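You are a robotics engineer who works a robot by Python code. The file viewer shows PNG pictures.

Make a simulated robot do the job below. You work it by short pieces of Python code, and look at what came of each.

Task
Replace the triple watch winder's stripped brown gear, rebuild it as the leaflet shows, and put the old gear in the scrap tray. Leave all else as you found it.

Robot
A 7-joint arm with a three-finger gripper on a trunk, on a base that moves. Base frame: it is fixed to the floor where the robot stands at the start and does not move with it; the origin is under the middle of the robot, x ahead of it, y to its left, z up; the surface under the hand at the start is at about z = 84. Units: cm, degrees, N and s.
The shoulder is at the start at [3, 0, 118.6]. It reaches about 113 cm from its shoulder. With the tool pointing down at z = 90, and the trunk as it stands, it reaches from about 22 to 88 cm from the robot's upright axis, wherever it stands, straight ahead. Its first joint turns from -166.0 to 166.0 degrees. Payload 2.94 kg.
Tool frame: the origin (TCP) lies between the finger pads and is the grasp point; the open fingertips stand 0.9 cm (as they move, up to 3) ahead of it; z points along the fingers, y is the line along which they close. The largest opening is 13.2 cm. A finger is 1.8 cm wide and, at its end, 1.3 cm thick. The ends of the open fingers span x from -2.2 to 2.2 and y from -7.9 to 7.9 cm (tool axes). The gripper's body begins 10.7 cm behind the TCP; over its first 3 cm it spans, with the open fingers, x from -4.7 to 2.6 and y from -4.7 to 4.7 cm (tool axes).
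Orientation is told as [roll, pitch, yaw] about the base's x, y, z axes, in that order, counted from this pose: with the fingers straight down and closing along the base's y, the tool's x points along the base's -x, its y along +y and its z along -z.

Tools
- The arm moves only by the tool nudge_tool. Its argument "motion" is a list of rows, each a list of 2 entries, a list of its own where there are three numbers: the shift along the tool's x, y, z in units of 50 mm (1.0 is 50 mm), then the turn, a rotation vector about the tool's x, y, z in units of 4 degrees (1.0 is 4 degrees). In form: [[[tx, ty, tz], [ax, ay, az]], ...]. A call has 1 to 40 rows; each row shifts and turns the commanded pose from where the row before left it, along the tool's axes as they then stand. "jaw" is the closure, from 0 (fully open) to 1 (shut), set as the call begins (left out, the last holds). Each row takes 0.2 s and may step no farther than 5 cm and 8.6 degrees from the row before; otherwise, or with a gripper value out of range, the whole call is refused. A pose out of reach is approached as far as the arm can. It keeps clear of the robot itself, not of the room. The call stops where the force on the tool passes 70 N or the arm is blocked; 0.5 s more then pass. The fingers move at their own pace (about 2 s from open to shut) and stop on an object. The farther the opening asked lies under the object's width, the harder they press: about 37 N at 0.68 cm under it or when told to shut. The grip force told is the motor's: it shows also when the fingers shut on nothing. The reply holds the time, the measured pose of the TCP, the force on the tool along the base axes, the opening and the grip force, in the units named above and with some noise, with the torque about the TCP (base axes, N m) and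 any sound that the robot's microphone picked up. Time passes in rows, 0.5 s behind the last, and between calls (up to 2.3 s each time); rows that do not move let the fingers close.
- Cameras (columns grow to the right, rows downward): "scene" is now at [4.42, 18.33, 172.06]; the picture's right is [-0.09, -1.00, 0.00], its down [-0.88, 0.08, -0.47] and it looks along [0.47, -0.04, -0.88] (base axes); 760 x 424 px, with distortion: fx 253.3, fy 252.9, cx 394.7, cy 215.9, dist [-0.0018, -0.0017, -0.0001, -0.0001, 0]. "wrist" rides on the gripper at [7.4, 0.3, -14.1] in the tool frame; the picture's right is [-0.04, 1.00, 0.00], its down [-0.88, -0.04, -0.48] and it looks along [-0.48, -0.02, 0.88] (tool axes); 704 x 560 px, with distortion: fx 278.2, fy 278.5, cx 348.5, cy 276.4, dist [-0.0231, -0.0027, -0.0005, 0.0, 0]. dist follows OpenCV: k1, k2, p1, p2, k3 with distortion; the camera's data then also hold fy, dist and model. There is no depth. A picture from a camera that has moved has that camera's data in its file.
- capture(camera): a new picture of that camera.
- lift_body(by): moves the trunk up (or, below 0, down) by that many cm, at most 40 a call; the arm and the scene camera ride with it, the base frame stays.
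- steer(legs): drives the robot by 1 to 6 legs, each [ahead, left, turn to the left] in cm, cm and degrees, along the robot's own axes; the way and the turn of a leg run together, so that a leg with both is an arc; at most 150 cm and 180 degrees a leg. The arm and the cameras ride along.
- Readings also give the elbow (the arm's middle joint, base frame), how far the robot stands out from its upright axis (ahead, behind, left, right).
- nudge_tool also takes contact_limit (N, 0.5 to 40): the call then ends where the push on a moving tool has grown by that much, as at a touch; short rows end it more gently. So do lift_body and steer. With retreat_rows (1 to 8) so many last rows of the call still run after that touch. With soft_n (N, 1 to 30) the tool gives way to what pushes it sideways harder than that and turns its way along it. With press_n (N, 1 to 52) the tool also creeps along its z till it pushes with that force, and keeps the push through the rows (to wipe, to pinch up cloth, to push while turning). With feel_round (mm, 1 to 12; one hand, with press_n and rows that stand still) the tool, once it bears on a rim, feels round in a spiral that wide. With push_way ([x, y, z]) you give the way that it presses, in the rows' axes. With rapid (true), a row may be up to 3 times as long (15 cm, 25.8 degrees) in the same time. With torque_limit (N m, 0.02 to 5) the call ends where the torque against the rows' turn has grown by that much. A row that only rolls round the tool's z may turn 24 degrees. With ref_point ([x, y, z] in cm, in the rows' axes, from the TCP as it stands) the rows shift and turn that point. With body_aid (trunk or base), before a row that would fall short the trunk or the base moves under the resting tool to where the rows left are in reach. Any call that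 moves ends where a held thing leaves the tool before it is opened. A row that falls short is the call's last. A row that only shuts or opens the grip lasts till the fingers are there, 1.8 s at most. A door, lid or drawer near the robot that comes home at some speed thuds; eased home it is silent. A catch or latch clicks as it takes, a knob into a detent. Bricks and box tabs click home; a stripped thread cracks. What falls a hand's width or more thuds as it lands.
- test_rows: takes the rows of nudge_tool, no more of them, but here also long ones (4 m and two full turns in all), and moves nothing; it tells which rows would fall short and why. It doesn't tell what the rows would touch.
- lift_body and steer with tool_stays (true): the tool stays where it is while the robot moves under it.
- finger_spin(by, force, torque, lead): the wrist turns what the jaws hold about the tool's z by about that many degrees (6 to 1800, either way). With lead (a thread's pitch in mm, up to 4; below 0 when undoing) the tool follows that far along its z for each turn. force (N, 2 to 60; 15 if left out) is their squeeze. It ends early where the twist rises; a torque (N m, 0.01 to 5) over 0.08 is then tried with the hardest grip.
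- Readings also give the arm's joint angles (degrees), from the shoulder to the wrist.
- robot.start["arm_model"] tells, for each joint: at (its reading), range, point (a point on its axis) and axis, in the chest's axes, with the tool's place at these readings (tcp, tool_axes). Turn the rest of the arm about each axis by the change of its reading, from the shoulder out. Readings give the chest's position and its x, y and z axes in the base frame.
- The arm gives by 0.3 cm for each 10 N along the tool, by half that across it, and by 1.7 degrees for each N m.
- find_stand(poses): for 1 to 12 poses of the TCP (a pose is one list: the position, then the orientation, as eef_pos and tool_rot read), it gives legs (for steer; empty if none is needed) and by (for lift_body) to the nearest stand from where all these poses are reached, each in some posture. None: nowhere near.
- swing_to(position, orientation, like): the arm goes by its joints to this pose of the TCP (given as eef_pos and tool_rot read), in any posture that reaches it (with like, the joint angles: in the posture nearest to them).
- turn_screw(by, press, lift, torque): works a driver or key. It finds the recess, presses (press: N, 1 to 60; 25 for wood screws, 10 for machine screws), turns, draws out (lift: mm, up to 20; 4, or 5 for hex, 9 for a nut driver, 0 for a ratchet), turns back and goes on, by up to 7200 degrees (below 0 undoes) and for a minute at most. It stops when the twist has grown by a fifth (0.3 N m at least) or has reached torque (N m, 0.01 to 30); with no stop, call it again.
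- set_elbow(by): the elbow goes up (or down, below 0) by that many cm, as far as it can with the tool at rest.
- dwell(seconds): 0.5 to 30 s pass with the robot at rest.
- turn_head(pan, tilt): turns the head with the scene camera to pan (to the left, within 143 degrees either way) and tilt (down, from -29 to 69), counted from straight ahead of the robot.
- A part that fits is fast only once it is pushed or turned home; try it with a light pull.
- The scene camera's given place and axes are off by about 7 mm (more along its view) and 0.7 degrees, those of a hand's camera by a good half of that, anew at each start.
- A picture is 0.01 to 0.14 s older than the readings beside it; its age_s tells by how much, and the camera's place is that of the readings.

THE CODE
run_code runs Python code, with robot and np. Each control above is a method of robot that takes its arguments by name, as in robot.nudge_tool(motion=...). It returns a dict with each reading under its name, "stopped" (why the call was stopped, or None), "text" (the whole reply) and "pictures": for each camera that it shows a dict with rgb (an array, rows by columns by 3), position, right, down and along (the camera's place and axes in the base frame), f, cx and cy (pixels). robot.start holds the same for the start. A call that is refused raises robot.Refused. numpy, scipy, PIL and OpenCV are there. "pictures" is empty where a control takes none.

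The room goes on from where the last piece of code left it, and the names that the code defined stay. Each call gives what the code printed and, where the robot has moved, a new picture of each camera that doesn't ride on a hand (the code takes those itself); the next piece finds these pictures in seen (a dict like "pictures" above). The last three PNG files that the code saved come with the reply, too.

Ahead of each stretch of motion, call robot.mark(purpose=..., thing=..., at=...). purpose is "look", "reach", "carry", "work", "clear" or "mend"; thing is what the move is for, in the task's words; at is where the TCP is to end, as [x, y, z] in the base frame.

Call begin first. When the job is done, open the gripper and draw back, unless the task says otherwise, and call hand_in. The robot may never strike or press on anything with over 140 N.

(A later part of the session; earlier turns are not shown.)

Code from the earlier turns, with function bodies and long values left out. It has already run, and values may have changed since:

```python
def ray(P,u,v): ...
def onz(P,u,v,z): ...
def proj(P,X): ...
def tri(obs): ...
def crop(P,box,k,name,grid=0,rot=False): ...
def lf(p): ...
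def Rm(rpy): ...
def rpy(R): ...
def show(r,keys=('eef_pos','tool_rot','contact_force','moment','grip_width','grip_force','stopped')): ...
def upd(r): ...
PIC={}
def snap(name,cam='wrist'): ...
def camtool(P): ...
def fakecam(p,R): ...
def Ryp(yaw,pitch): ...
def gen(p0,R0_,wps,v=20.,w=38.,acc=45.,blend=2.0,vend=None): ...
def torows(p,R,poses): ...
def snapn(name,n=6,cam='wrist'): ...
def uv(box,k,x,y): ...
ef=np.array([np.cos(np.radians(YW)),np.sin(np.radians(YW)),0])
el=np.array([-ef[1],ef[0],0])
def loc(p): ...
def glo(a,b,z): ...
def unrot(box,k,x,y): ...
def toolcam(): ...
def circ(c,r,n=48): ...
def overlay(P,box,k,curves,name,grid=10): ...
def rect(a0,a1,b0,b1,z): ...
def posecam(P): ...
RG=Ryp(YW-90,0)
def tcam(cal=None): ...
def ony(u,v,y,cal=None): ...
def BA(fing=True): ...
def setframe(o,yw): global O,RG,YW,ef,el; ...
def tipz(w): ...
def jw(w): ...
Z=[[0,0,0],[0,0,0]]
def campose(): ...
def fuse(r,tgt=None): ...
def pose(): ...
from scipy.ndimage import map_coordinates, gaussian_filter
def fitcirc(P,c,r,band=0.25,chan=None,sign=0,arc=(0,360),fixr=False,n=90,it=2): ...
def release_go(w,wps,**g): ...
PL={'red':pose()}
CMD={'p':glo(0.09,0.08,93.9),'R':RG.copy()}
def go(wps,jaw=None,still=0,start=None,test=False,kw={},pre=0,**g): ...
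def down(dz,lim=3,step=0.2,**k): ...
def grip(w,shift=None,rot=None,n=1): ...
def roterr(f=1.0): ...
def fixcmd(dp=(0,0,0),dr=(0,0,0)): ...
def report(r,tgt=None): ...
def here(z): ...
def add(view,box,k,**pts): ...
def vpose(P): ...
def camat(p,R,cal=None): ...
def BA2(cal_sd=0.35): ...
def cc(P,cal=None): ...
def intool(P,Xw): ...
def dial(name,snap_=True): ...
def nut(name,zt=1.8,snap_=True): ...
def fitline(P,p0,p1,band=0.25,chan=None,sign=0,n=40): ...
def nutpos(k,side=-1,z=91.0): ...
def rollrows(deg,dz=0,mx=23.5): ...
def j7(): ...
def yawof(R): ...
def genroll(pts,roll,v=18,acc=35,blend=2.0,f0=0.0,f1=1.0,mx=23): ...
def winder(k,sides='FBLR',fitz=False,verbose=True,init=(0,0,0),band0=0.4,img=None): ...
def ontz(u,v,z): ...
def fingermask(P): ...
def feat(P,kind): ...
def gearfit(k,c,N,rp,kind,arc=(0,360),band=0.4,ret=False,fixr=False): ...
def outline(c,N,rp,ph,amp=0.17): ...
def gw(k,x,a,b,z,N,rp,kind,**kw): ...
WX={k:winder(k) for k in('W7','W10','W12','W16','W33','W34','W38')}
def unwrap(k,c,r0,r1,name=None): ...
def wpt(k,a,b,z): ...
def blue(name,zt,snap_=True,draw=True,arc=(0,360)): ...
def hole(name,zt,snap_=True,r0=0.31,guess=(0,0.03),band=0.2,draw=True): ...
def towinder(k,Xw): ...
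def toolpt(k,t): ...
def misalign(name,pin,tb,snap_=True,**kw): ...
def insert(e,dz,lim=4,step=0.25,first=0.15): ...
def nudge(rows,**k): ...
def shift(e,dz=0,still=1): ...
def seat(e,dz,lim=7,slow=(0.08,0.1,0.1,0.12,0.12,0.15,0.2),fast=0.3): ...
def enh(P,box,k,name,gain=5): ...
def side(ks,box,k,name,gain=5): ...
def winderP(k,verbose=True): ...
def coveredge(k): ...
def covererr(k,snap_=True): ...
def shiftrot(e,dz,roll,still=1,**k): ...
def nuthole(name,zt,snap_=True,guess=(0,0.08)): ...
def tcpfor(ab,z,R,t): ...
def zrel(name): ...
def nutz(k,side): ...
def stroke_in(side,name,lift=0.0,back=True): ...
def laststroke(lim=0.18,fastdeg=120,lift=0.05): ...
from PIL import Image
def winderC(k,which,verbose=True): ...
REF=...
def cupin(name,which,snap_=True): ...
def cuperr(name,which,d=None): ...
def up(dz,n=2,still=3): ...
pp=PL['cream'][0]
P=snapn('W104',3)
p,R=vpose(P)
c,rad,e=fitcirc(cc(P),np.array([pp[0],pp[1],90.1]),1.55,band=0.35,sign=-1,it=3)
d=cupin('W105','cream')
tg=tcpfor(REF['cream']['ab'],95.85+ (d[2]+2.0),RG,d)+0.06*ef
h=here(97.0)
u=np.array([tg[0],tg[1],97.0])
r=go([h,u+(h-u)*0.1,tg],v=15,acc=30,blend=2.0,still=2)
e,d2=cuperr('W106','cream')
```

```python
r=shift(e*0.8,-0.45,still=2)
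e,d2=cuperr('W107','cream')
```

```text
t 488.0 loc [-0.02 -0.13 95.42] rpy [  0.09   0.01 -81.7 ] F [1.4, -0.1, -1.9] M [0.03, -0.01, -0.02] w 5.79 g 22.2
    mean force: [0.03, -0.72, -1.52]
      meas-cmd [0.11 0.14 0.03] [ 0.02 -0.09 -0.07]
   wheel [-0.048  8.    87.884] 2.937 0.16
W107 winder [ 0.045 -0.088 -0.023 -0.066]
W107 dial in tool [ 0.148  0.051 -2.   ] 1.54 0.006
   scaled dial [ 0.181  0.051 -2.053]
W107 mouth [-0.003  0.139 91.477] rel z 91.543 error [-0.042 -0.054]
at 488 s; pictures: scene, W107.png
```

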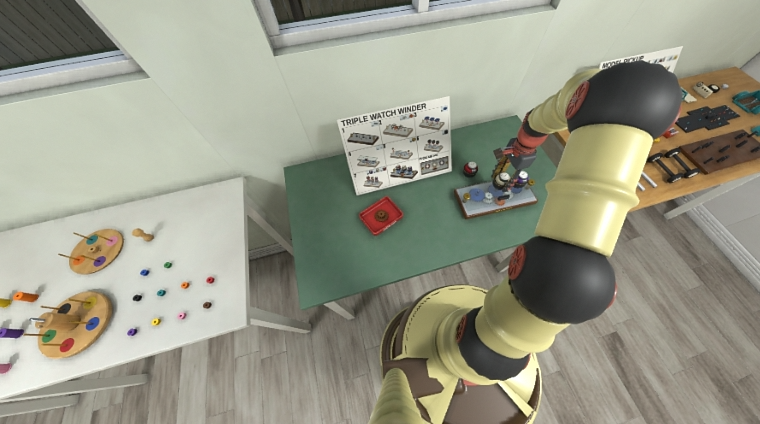

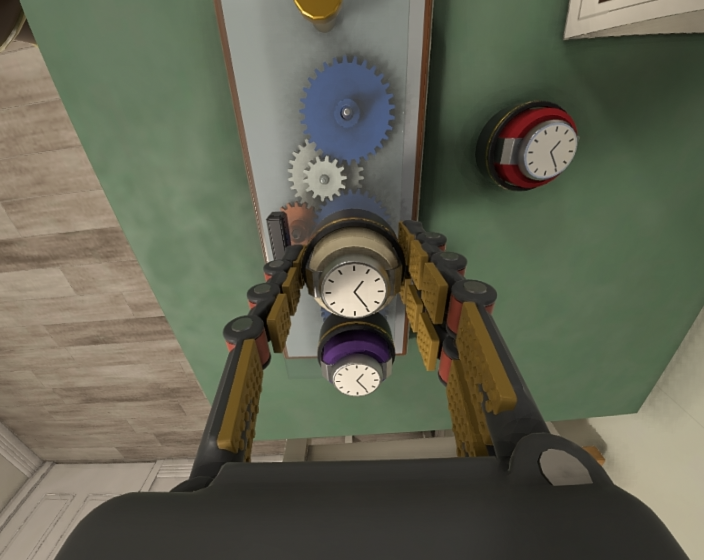

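```python
r=seat(e*0.7,1.97,lim=12,slow=(0.1,0.1,0.1,0.12,0.12,0.15,0.15),fast=0.2)
e,d2=cuperr('W108','cream')
```

```text
t 491.3 loc [-0.   -0.18 93.97] rpy [  0.04   0.14 -81.71] F [0.6, 2.8, 10.1] M [0.06, 0.21, -0.02] w 5.79 g 21.8
    heard: snap
      meas-cmd [0.15 0.13 0.54] [ 0.14 -0.02 -0.08]
   wheel [-0.053  8.    87.896] 2.939 0.16
W108 winder [ 0.108 -0.085 -0.047 -0.054]
W108 dial in tool [ 0.148  0.055 -2.   ] 1.538 0.007
   scaled dial [ 0.169  0.055 -2.034]
W108 mouth [-0.054  0.086 90.002] rel z 90.056 error [ 0.009 -0.001]
at 491 s; pictures: scene, W108.png
```

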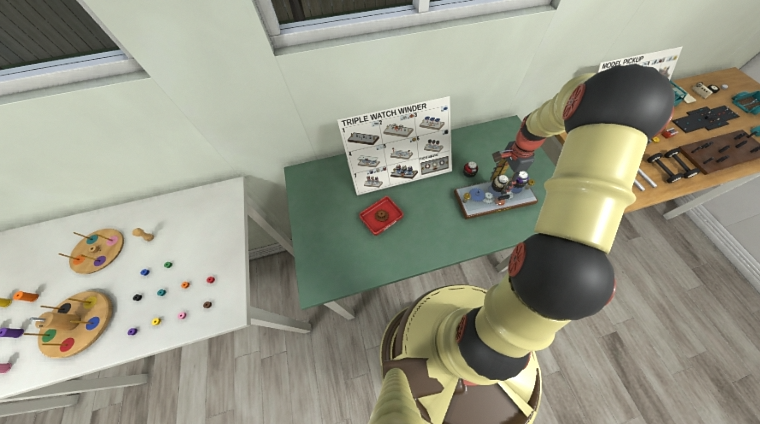

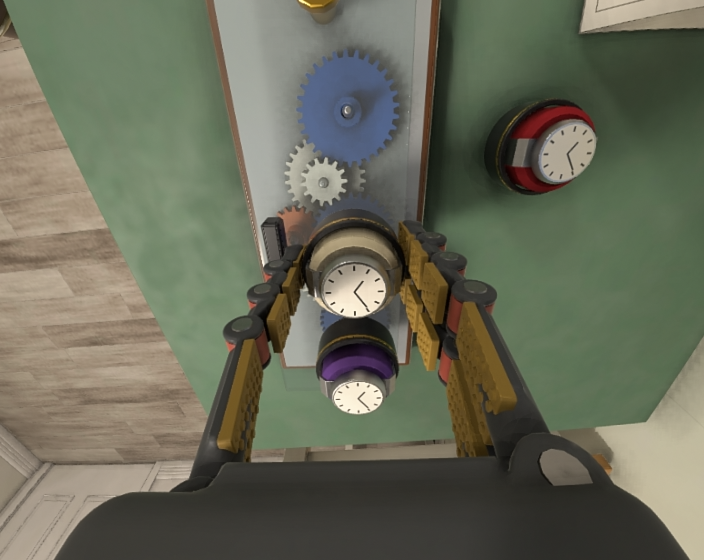

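```python
robot.mark(purpose='work',thing='black cup with the cream cushion',at=[float(x) for x in here(94.0)])
r=up(0.68,3)
e,d2=cuperr('W109','cream')
```

```text
t 492.6 loc [-0.01 -0.18 93.97] rpy [  0.05   0.12 -81.71] F [4.1, -1.1, -4.7] M [-0.06, 0.05, 0.03] w 5.79 g 22.6
    mean force: [3.54, -0.97, -5.16]
      meas-cmd [ 0.15  0.13 -0.14] [ 0.13 -0.03 -0.08]
   wheel [-0.052  8.    87.897] 2.94 0.16
W109 winder [ 0.105 -0.085 -0.056 -0.053]
W109 dial in tool [ 0.147  0.054 -2.   ] 1.538 0.007
   scaled dial [ 0.172  0.054 -2.04 ]
W109 mouth [-0.053  0.089 90.006] rel z 90.059 error [ 0.008 -0.004]
at 493 s; pictures: scene, W109.png
```

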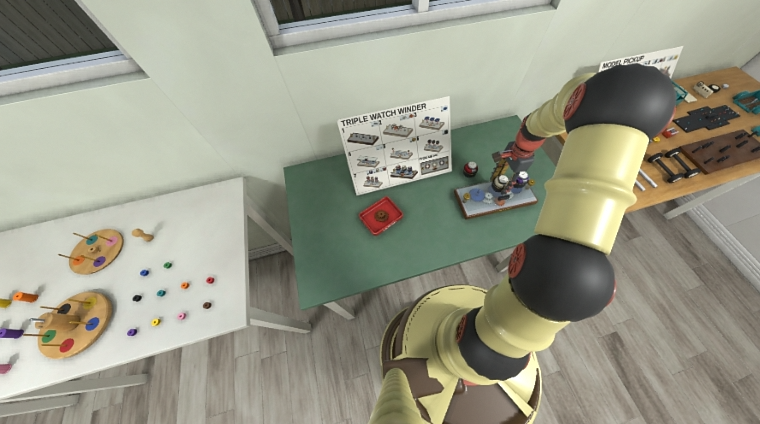

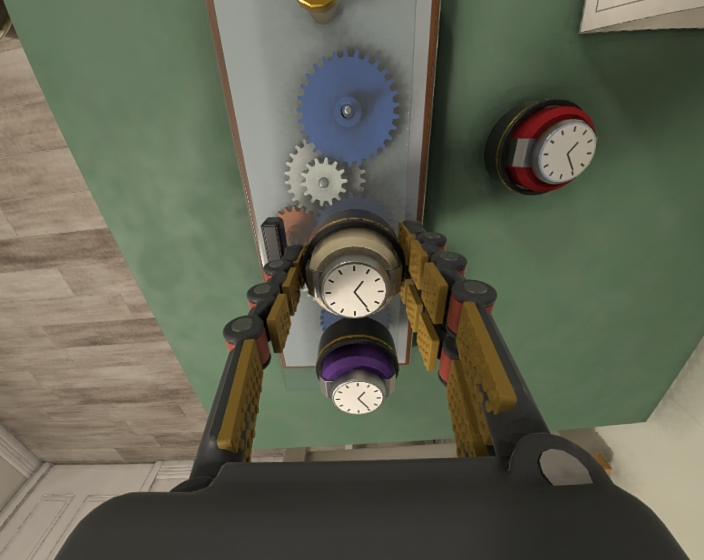

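```python
def bp(k,u,v,z):
    P=cc(k);d=ray(P,u,v);return loc(P['position']+d*(z-P['position'][2])/d[2]).round(2)
for z in (90.5,91.5,92.5):
    print(z,bp('W102',257,62,z),bp('W102',268,153,z),bp('W108',278,219,z),bp('W104',73,191,z),bp('W104',100,255,z))
print('leaflet foot',bp('W108',580,30,84.15),bp('W97',537,266,84.15),bp('W97',700,335,84.15))
pp=PL['red'][0];print(loc(pp))
c,rad,e=fitcirc(cc('W104'),np.array([pp[0],pp[1],90.1]),1.55,band=0.4,sign=-1,it=3);print(loc(c).round(3),round(rad,3),round(e,3))
c,rad,e=fitcirc(cc('W105'),np.array([pp[0],pp[1],90.1]),1.55,band=0.4,sign=-1,it=3);print(loc(c).round(3),round(rad,3),round(e,3))
for k in ['W7','W8','W9']: print(k,{kk:v for kk,v in PIC[k].items() if kk not in('rgb','position','right','down','along','dist')})
```

```text
90.5 [-4.5   2.05 90.5 ] [-4.63 -2.17 90.5 ] [-4.59  2.16 90.5 ] [-4.36  2.19 90.5 ] [-4.65 -2.11 90.5 ]
91.5 [-4.24  1.88 91.5 ] [-4.36 -2.09 91.5 ] [-4.31  2.46 91.5 ] [-3.36  2.35 91.5 ] [-3.63 -1.7  91.5 ]
92.5 [-3.98  1.71 92.5 ] [-4.1  -2.01 92.5 ] [-4.04  2.75 92.5 ] [-2.37  2.51 92.5 ] [-2.62 -1.29 92.5 ]
leaflet foot [15.81 12.46 84.15] [16.   11.86 84.15] [38.68  6.25 84.15]
[12.86858159  5.30085028 88.12765871]
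[12.8    5.318 90.1  ] 1.597 0.016
[12.823  5.393 90.1  ] 1.582 0.015
W7 {'f': 278.2, 'cx': 348.5, 'cy': 276.4, 'fy': 278.5, 'model': 'radial', 'age_s': 0.04, 'tcp': array([ 62.33, -10.68,  94.07]), 'rot': array([ -0.4,  -0.2, -82.2]), 'gw': 8.08}
W8 {'f': 278.2, 'cx': 348.5, 'cy': 276.4, 'fy': 278.5, 'model': 'radial', 'age_s': 0.04, 'tcp': array([ 62.33, -10.68,  94.07]), 'rot': array([ -0.4,  -0.2, -82.2]), 'gw': 8.08}
W9 {'f': 278.2, 'cx': 348.5, 'cy': 276.4, 'fy': 278.5, 'model': 'radial', 'age_s': 0.053, 'tcp': array([ 61.83, -10.37,  94.05]), 'rot': array([  0.1,  -0.2, -81.5]), 'gw': 5.81}
at 493 s; pictures: none, as the robot has not moved
```

```python
fixcmd((0.04,0.04,0))
robot.mark(purpose='clear',thing='black cup with the cream cushion',at=[float(x) for x in here(99.5)])
r=grip(8.0,[0,0,0.1])
q=glo(12.78,5.40,88.22)
robot.mark(purpose='reach',thing='black cup with the red cushion',at=[float(x) for x in q])
h=here(100.0);u=np.array([q[0],q[1],99.6]);tg=np.array([q[0],q[1],94.0])
r=go([h,u+(h-u)*0.12,tg],v=18,acc=35,blend=1.8,still=1)
P=snapn('W110',3);Image.fromarray(P['rgb']).save('w110.png')
p,R=vpose(P);c,rad,e=fitcirc(cc(P),np.array([q[0],q[1],90.15]),1.55,band=0.35,sign=-1,it=3);print(loc(c),rad,e,loc(p))
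```

```text
t 493.7 loc [-0.14 -0.19 94.02] rpy [ -0.01   0.11 -81.66] F [-0.5, -0.2, 0.5] M [0.01, 0.0, 0.01] w 7.94 g 0.0
      meas-cmd [-0.03  0.07  0.01] [ 0.11  0.03 -0.04]
t 496.7 loc [13.04  5.38 94.07] rpy [ -0.07   0.08 -81.65] F [-0.5, 0.1, 1.0] M [0.01, -0.01, -0.01] w 7.94 g 0.1
      meas-cmd [ 0.26 -0.02  0.07] [ 0.07  0.08 -0.02]
[12.84278294  5.34456622 90.15      ] 1.5699212667984963 0.01715297369649332 [13.04175699  5.38189966 94.06621282]
at 497 s; pictures: scene, w110.png
```

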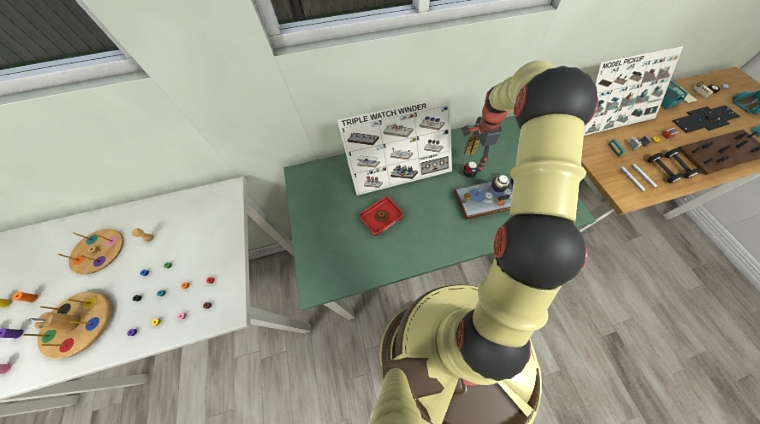

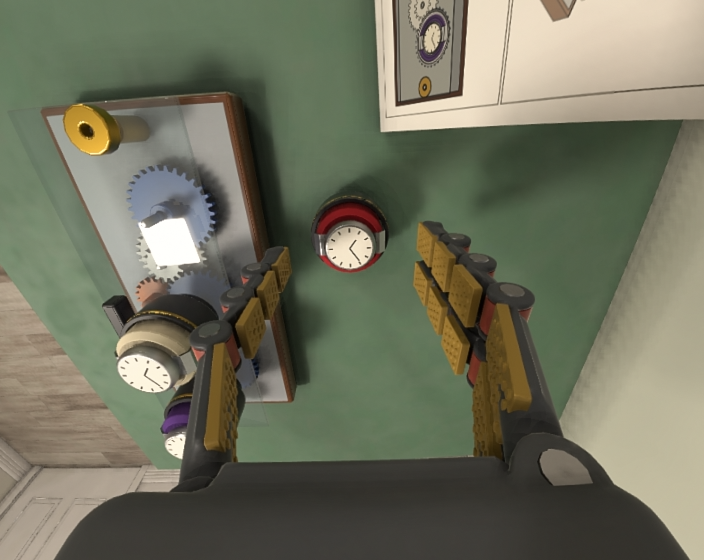

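```python
r=go([glo(12.66,5.38,88.2)],v=10,acc=25,still=1)
r=grip(5.15)
d=cupin('W111','red')
assert 5.6<r['grip_width']<6.0 and abs(d[0])<0.45
tg=tcpfor(REF['red']['ab'],95.85+(d[2]+2.0),RG,d)-0.07*el
robot.mark(purpose='carry',thing='black cup with the red cushion',at=[float(tg[0]),float(tg[1]),94.1])
h=here(97.0);u=np.array([tg[0],tg[1],97.0])
r=go([h,u+(h-u)*0.1,tg],v=15,acc=30,blend=2.0,still=2)
e,d2=cuperr('W112','red')
```

```text
t 498.3 loc [12.64  5.3  88.36] rpy [ -0.02   0.09 -81.66] F [0.4, -0.2, 0.4] M [-0.05, 0.01, -0.01] w 7.94 g 0.0
      meas-cmd [-0.02 -0.08  0.16] [ 0.09  0.04 -0.03]
t 500.2 loc [12.66  5.28 88.42] rpy [  0.16   0.09 -81.65] F [-0.5, 1.9, 2.3] M [0.05, 0.06, -0.03] w 5.77 g 28.5
    mean force: [-0.31, 0.46, 1.33]
      meas-cmd [-0.   -0.1   0.22] [ 0.11 -0.15 -0.02]
W111 dial in tool [ 0.141  0.061 -2.   ] 1.523 0.005
   scaled dial [-0.061  0.061 -1.676]
t 503.1 loc [ 0.02  8.16 96.26] rpy [  0.15   0.1  -81.56] F [-0.1, 0.6, -0.8] M [0.0, -0.02, -0.01] w 5.77 g 28.2
    mean force: [0.03, -0.06, -1.3]
      meas-cmd [0.14 0.11 0.08] [ 0.12 -0.13  0.07]
W112 winder [ 0.054 -0.062  0.061 -0.018]
W112 dial in tool [ 0.136  0.053 -2.   ] 1.531 0.008
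   scaled dial [-0.024  0.053 -1.744]
W112 mouth [ 0.034  8.201 92.002] rel z 92.02 error [-0.094 -0.151]
at 503 s; pictures: scene, W112.png
```

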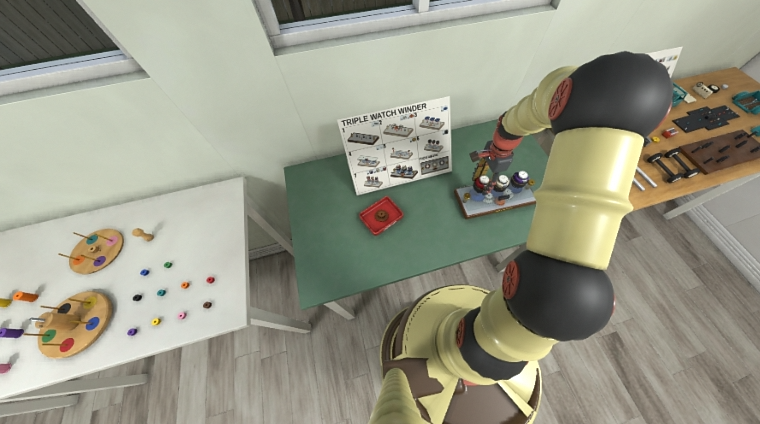

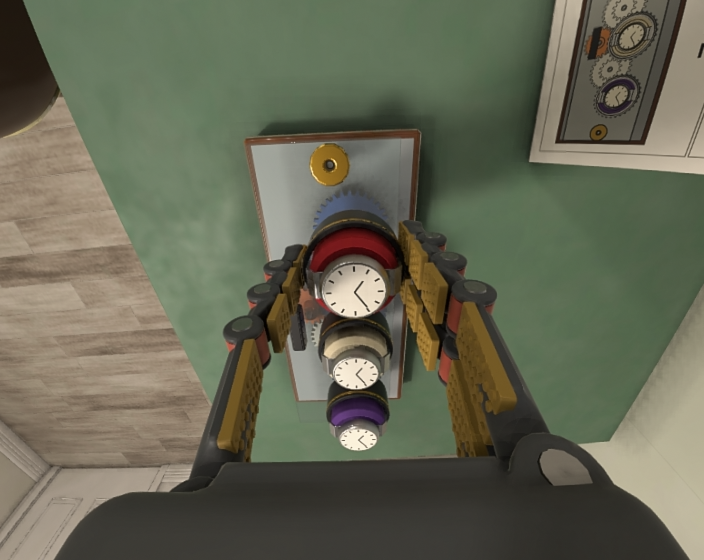

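```python
REF['red']=dict(ab=(-0.065,8.047),r=1.575)
r=shift(np.array([-0.10,-0.105])*0.85,-0.45,still=2)
e,d2=cuperr('W113','red')
```

```text
t 504.4 loc [-0.18  8.06 95.73] rpy [  0.13   0.14 -81.63] F [-0.5, 0.4, -1.4] M [0.03, -0.01, -0.02] w 5.77 g 28.1
    mean force: [-0.03, 0.0, -1.57]
      meas-cmd [0.03 0.11 0.  ] [ 0.16 -0.11 -0.  ]
W113 winder [ 0.005 -0.084 -0.026  0.001]
W113 dial in tool [ 0.133  0.054 -2.   ] 1.532 0.008
   scaled dial [-0.071  0.054 -1.673]
W113 mouth [-0.12   8.085 91.401] rel z 91.4 error [ 0.055 -0.038]
at 504 s; pictures: scene, W113.png
```

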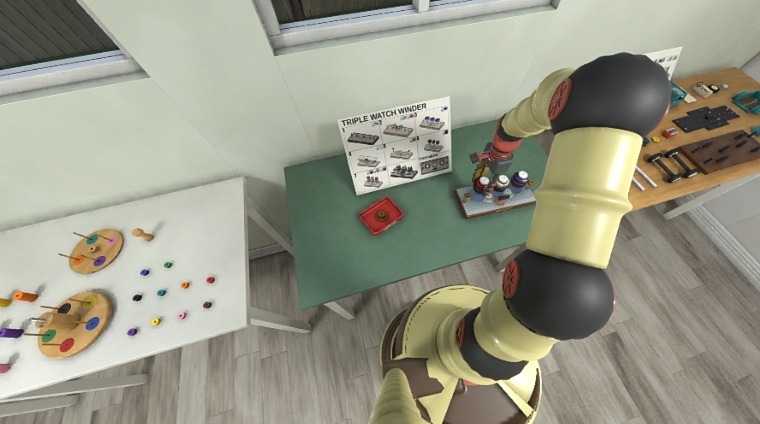

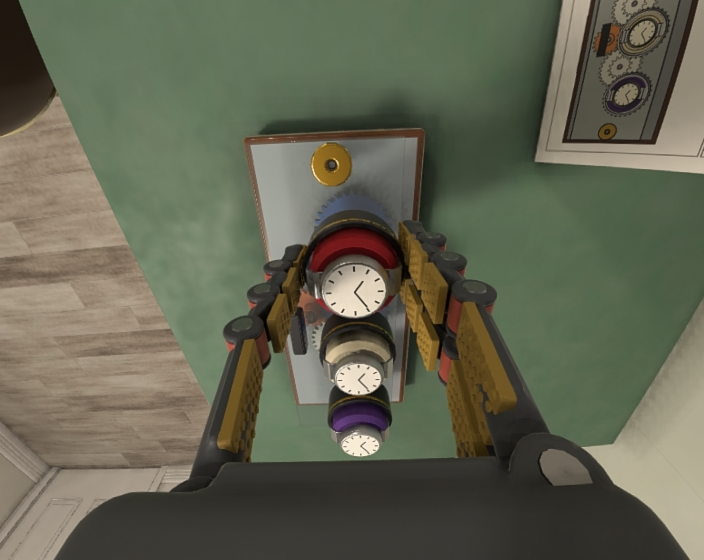

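```python
r=seat(e*0.7,1.98,lim=12,slow=(0.1,0.1,0.1,0.12,0.12,0.15,0.15),fast=0.2)
e,d2=cuperr('W114','red')
```

```text
t 507.6 loc [-0.05  7.9  94.11] rpy [  0.07  -0.02 -81.58] F [0.0, -1.1, 7.9] M [0.02, 0.15, 0.05] w 5.77 g 28.5
    heard: snap
      meas-cmd [ 0.11 -0.03  0.37] [-0.01 -0.07  0.05]
W114 winder [ 0.082 -0.093  0.025  0.017]
W114 dial in tool [ 0.132  0.055 -2.   ] 1.533 0.009
   scaled dial [-0.067  0.055 -1.681]
W114 mouth [-0.071  7.922 89.795] rel z 89.777 error [0.006 0.125]
at 508 s; pictures: scene, W114.png
```

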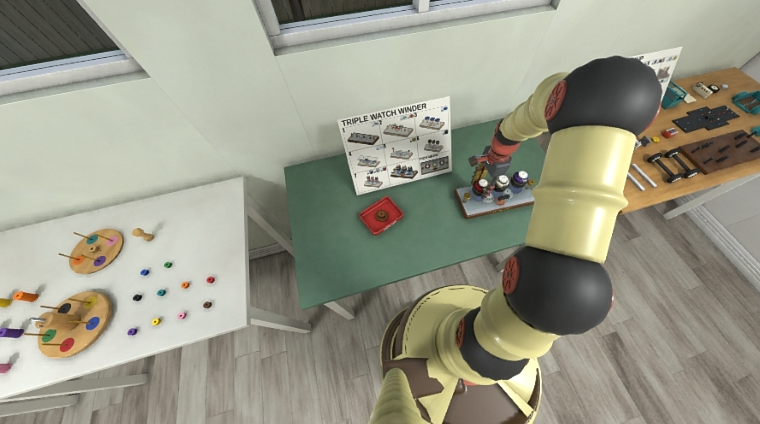

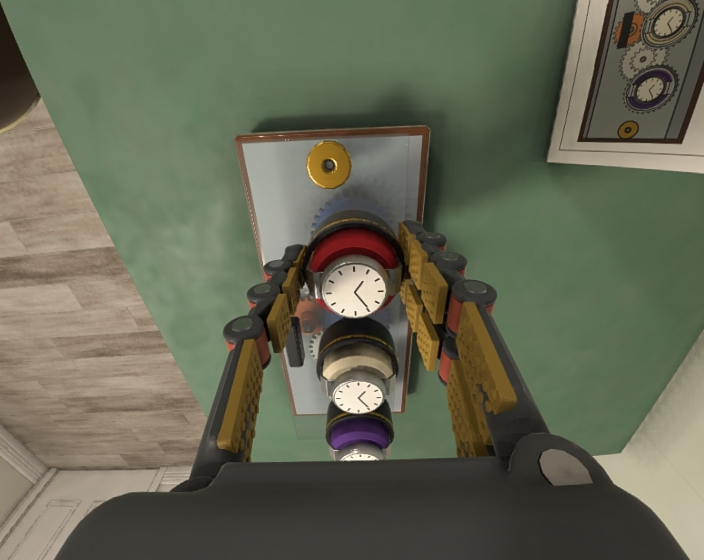

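```python
robot.mark(purpose='work',thing='black cup with the red cushion',at=[float(x) for x in here(94.15)])
r=up(0.56,3)
e,d2=cuperr('W115','red')
```

```text
t 508.9 loc [-0.06  7.9  94.09] rpy [  0.01  -0.02 -81.86] F [2.4, -1.9, -5.7] M [-0.03, -0.06, 0.07] w 5.77 g 22.1
    mean force: [1.97, -1.54, -4.99]
      meas-cmd [ 0.11 -0.02 -0.22] [-0.02 -0.01 -0.23]
W115 winder [ 0.079 -0.087  0.079 -0.007]
W115 dial in tool [ 0.13   0.061 -2.   ] 1.532 0.007
   scaled dial [-0.073  0.061 -1.675]
W115 mouth [-0.066  7.916 89.763] rel z 89.77 error [0.001 0.131]
at 509 s; pictures: scene, W115.png
```

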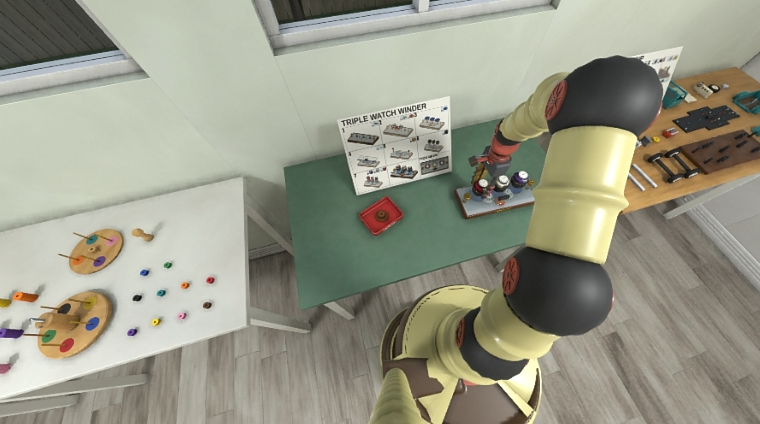

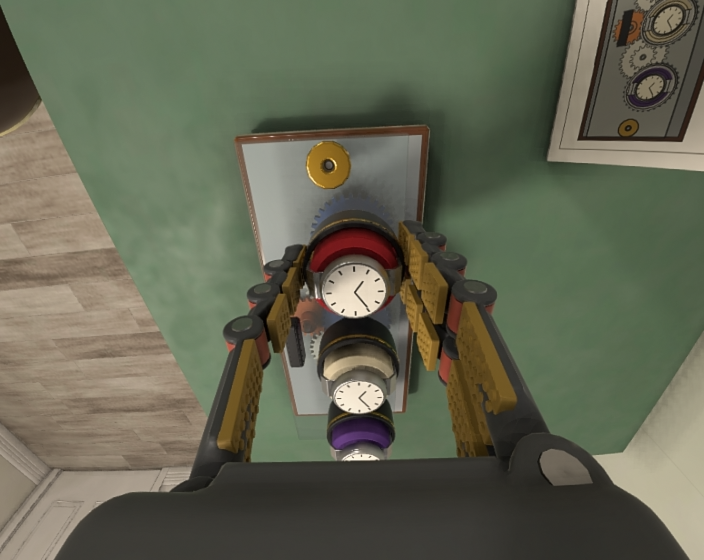

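```python
end=glo(-7.0,6.0,110.0)
robot.mark(purpose='clear',thing='black cup with the red cushion',at=[float(x) for x in end])
r=grip(8.0,[0,0,0.12])
r=go([here(102.0),end],jaw=0.0,v=18,acc=35,blend=2.5,still=2)
P=snapn('W116',4);Image.fromarray(P['rgb']).save('w116.png')
crop(P,(230,60,520,380),4,'w116c.png')
S=snapn('S_end',6,'scene');crop(S,(330,85,570,250),5,'send.png')
```

```text
t 509.7 loc [-0.15  8.02 94.23] rpy [ -0.05   0.08 -81.85] F [0.1, 0.0, -0.3] M [-0.01, -0.04, 0.0] w 7.96 g 0.1
      meas-cmd [0.02 0.1  0.05] [ 0.07  0.06 -0.22]
t 511.9 loc [ -7.2    6.13 110.03] rpy [  0.35   0.01 -81.9 ] F [0.5, 0.0, 0.0] M [-0.03, -0.01, -0.01] w 13.22 g 0.1
    mean force: [-0.05, 0.16, 0.36]
      meas-cmd [-0.2   0.13  0.03] [ 0.06 -0.34 -0.27]
at 512 s; pictures: scene, w116.png, w116c.png, send.png
```

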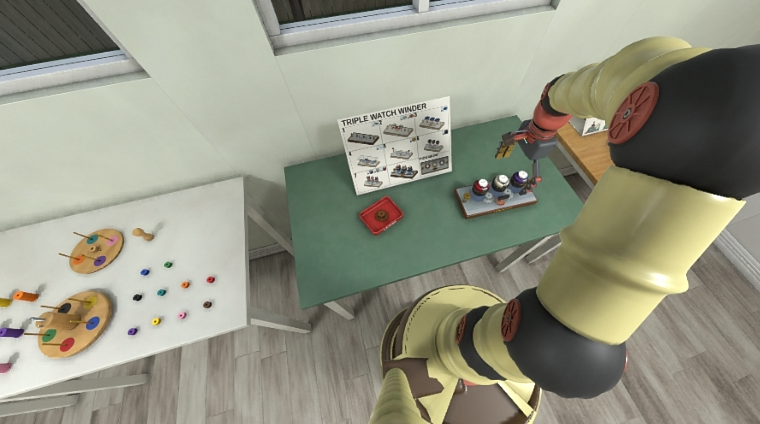

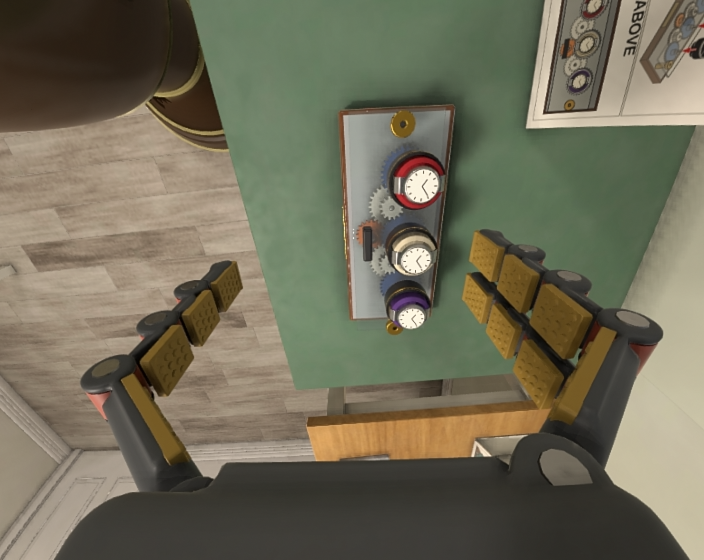

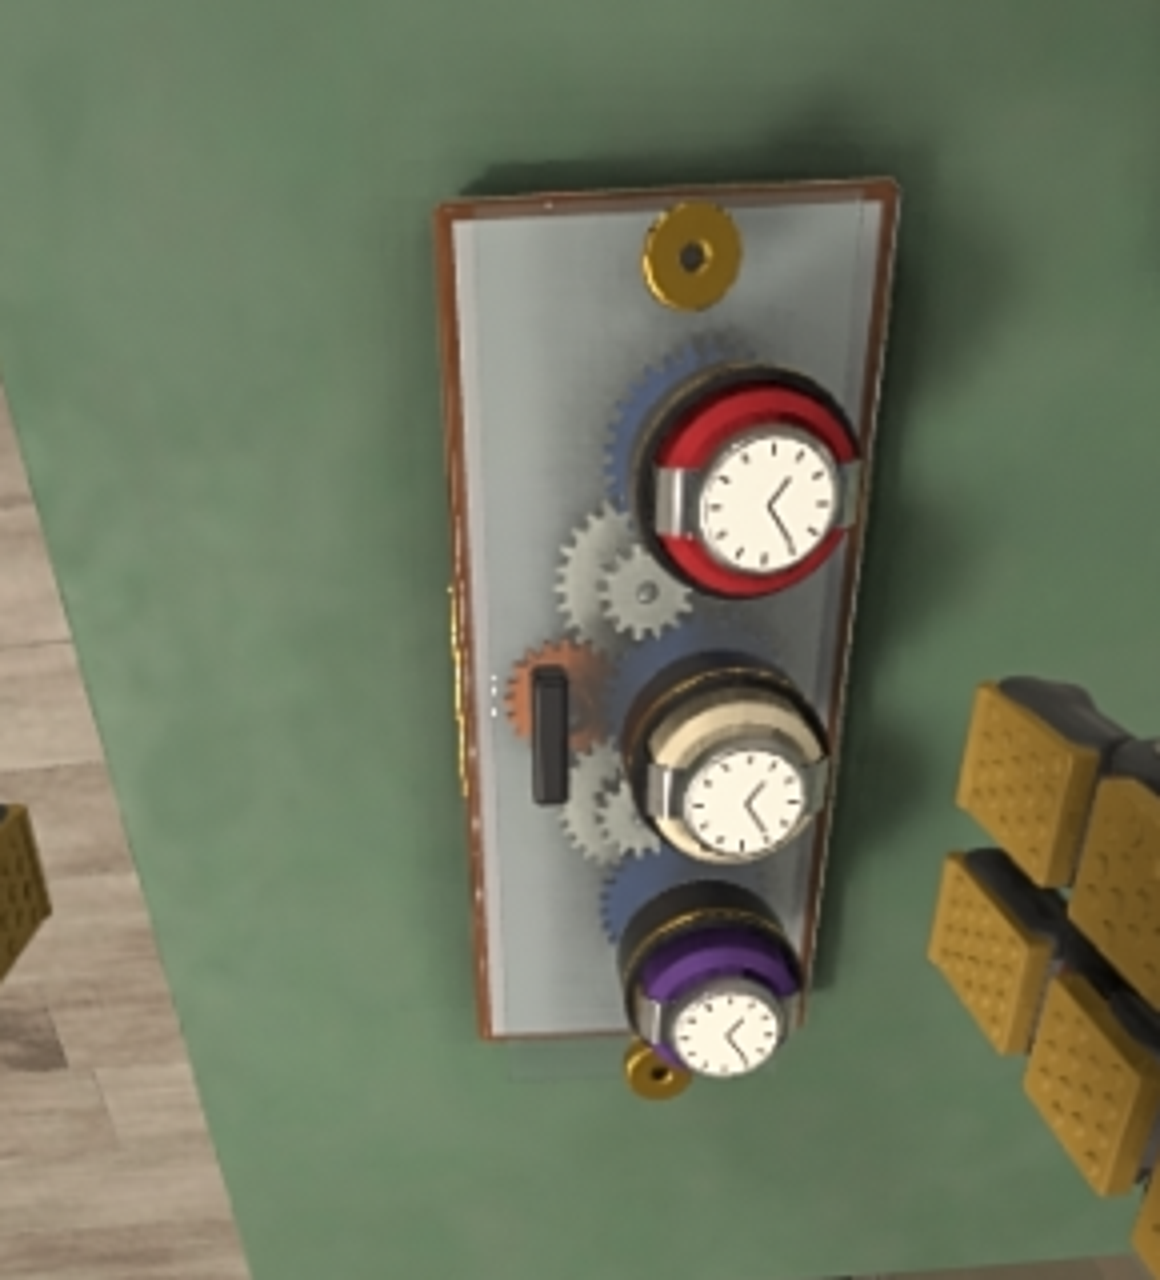

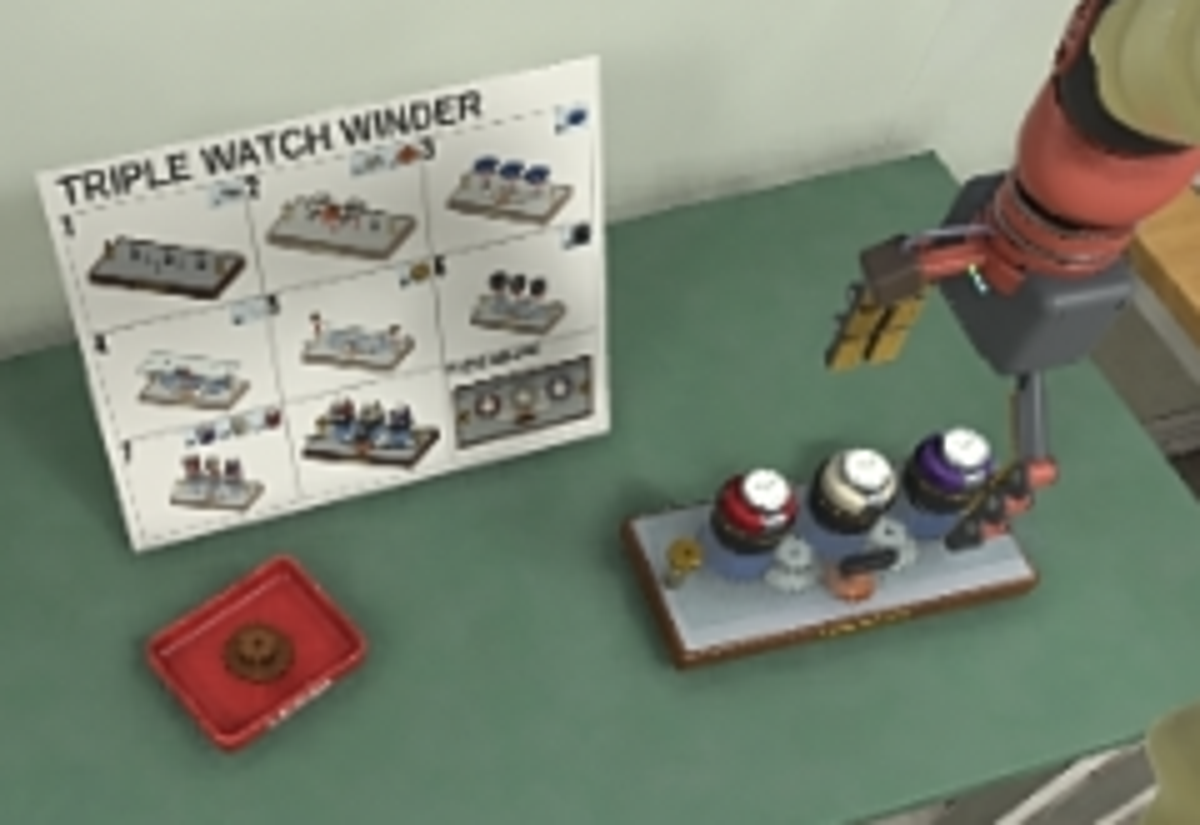

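```python
x=winder('W116',fitz=True,band0=0.5);WX['W116']=x
for w,b in [('red',8.03),('cream',0),('purple',-8.0)]:
    c,rad,e=fitcirc(cc('W116'),glo(x[0]-0.05,b+x[1],95.95+x[3]),1.55,band=0.4,sign=-1,it=3);print(w,towinder('W116',c).round(2),round(rad,3))
S0=robot.start['pictures']['scene'];S1=PIC['S_end']
def ortho(P,z=84.3):
    xs=np.arange(100,30,-0.1);ys=np.arange(55,-45,-0.1);X,Y=np.meshgrid(xs,ys,indexing='ij')
    q=proj(P,np.stack([X.ravel(),Y.ravel(),np.full(X.size,z)],1))
    return np.stack([map_coordinates(P['rgb'][:,:,i].astype(float),[q[:,1],q[:,0]],order=1).reshape(X.shape) for i in range(3)],2).astype(np.uint8)
Image.fromarray(np.vstack([ortho(S0),ortho(S1)])).save('cmp.png')
```

```text
W116 winder [-0.075 -0.036  0.046  0.054] {'F': 118, 'B': 71, 'L': 21, 'R': 1} res 0.012
red [-0.07  8.   96.  ] 1.567
cream [-0.07  0.04 96.  ] 1.558
purple [-0.09 -7.95 96.  ] 1.572
at 512 s; pictures: cmp.png
```

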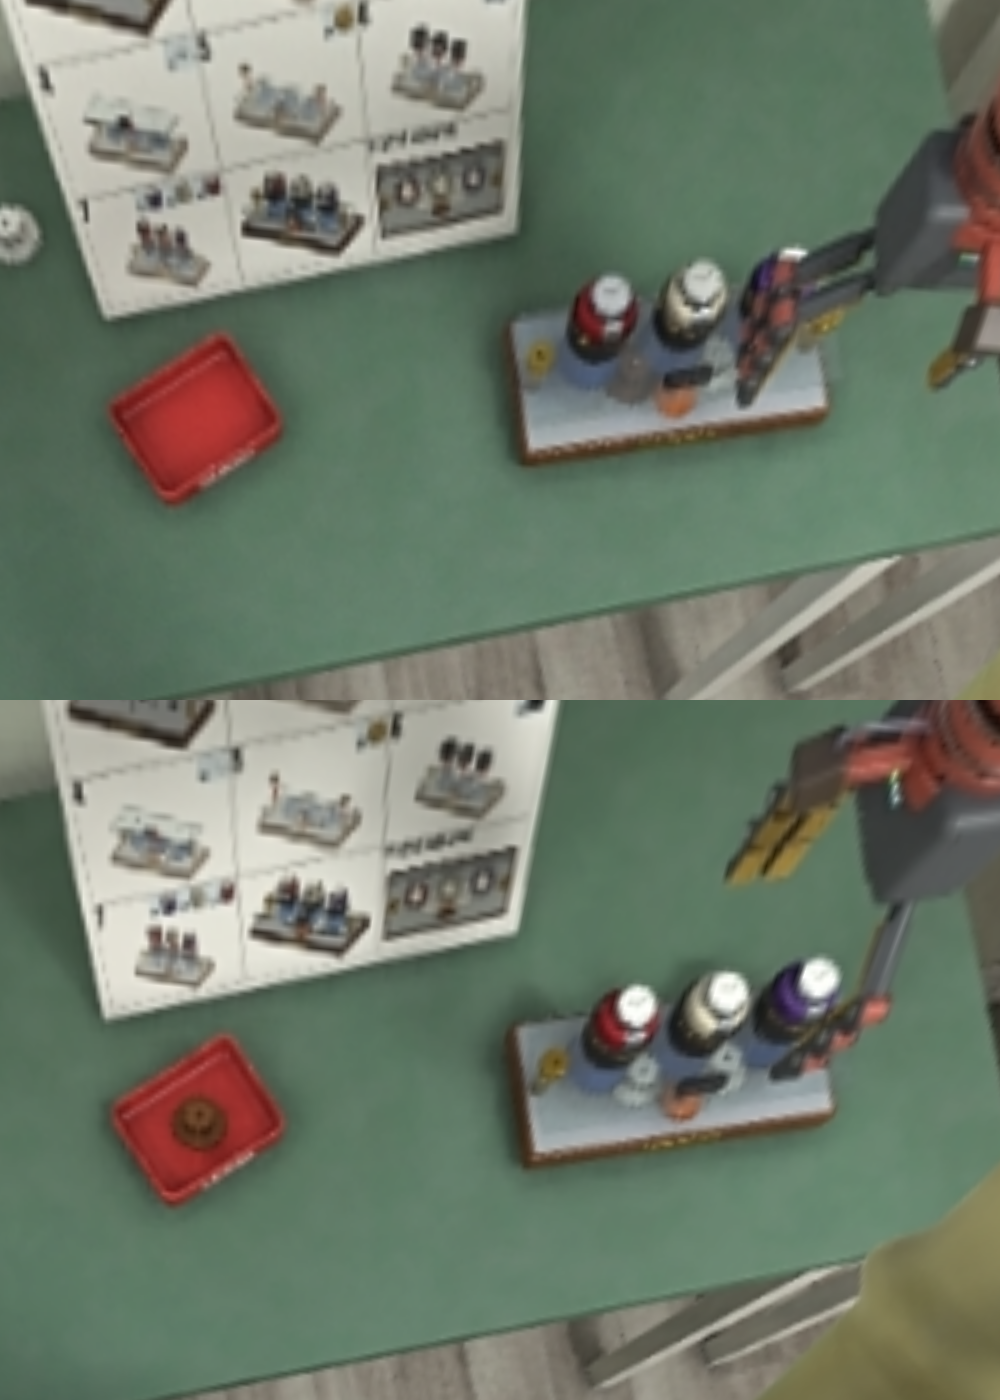

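Request:
hand_in()

```text
Handed in.
```

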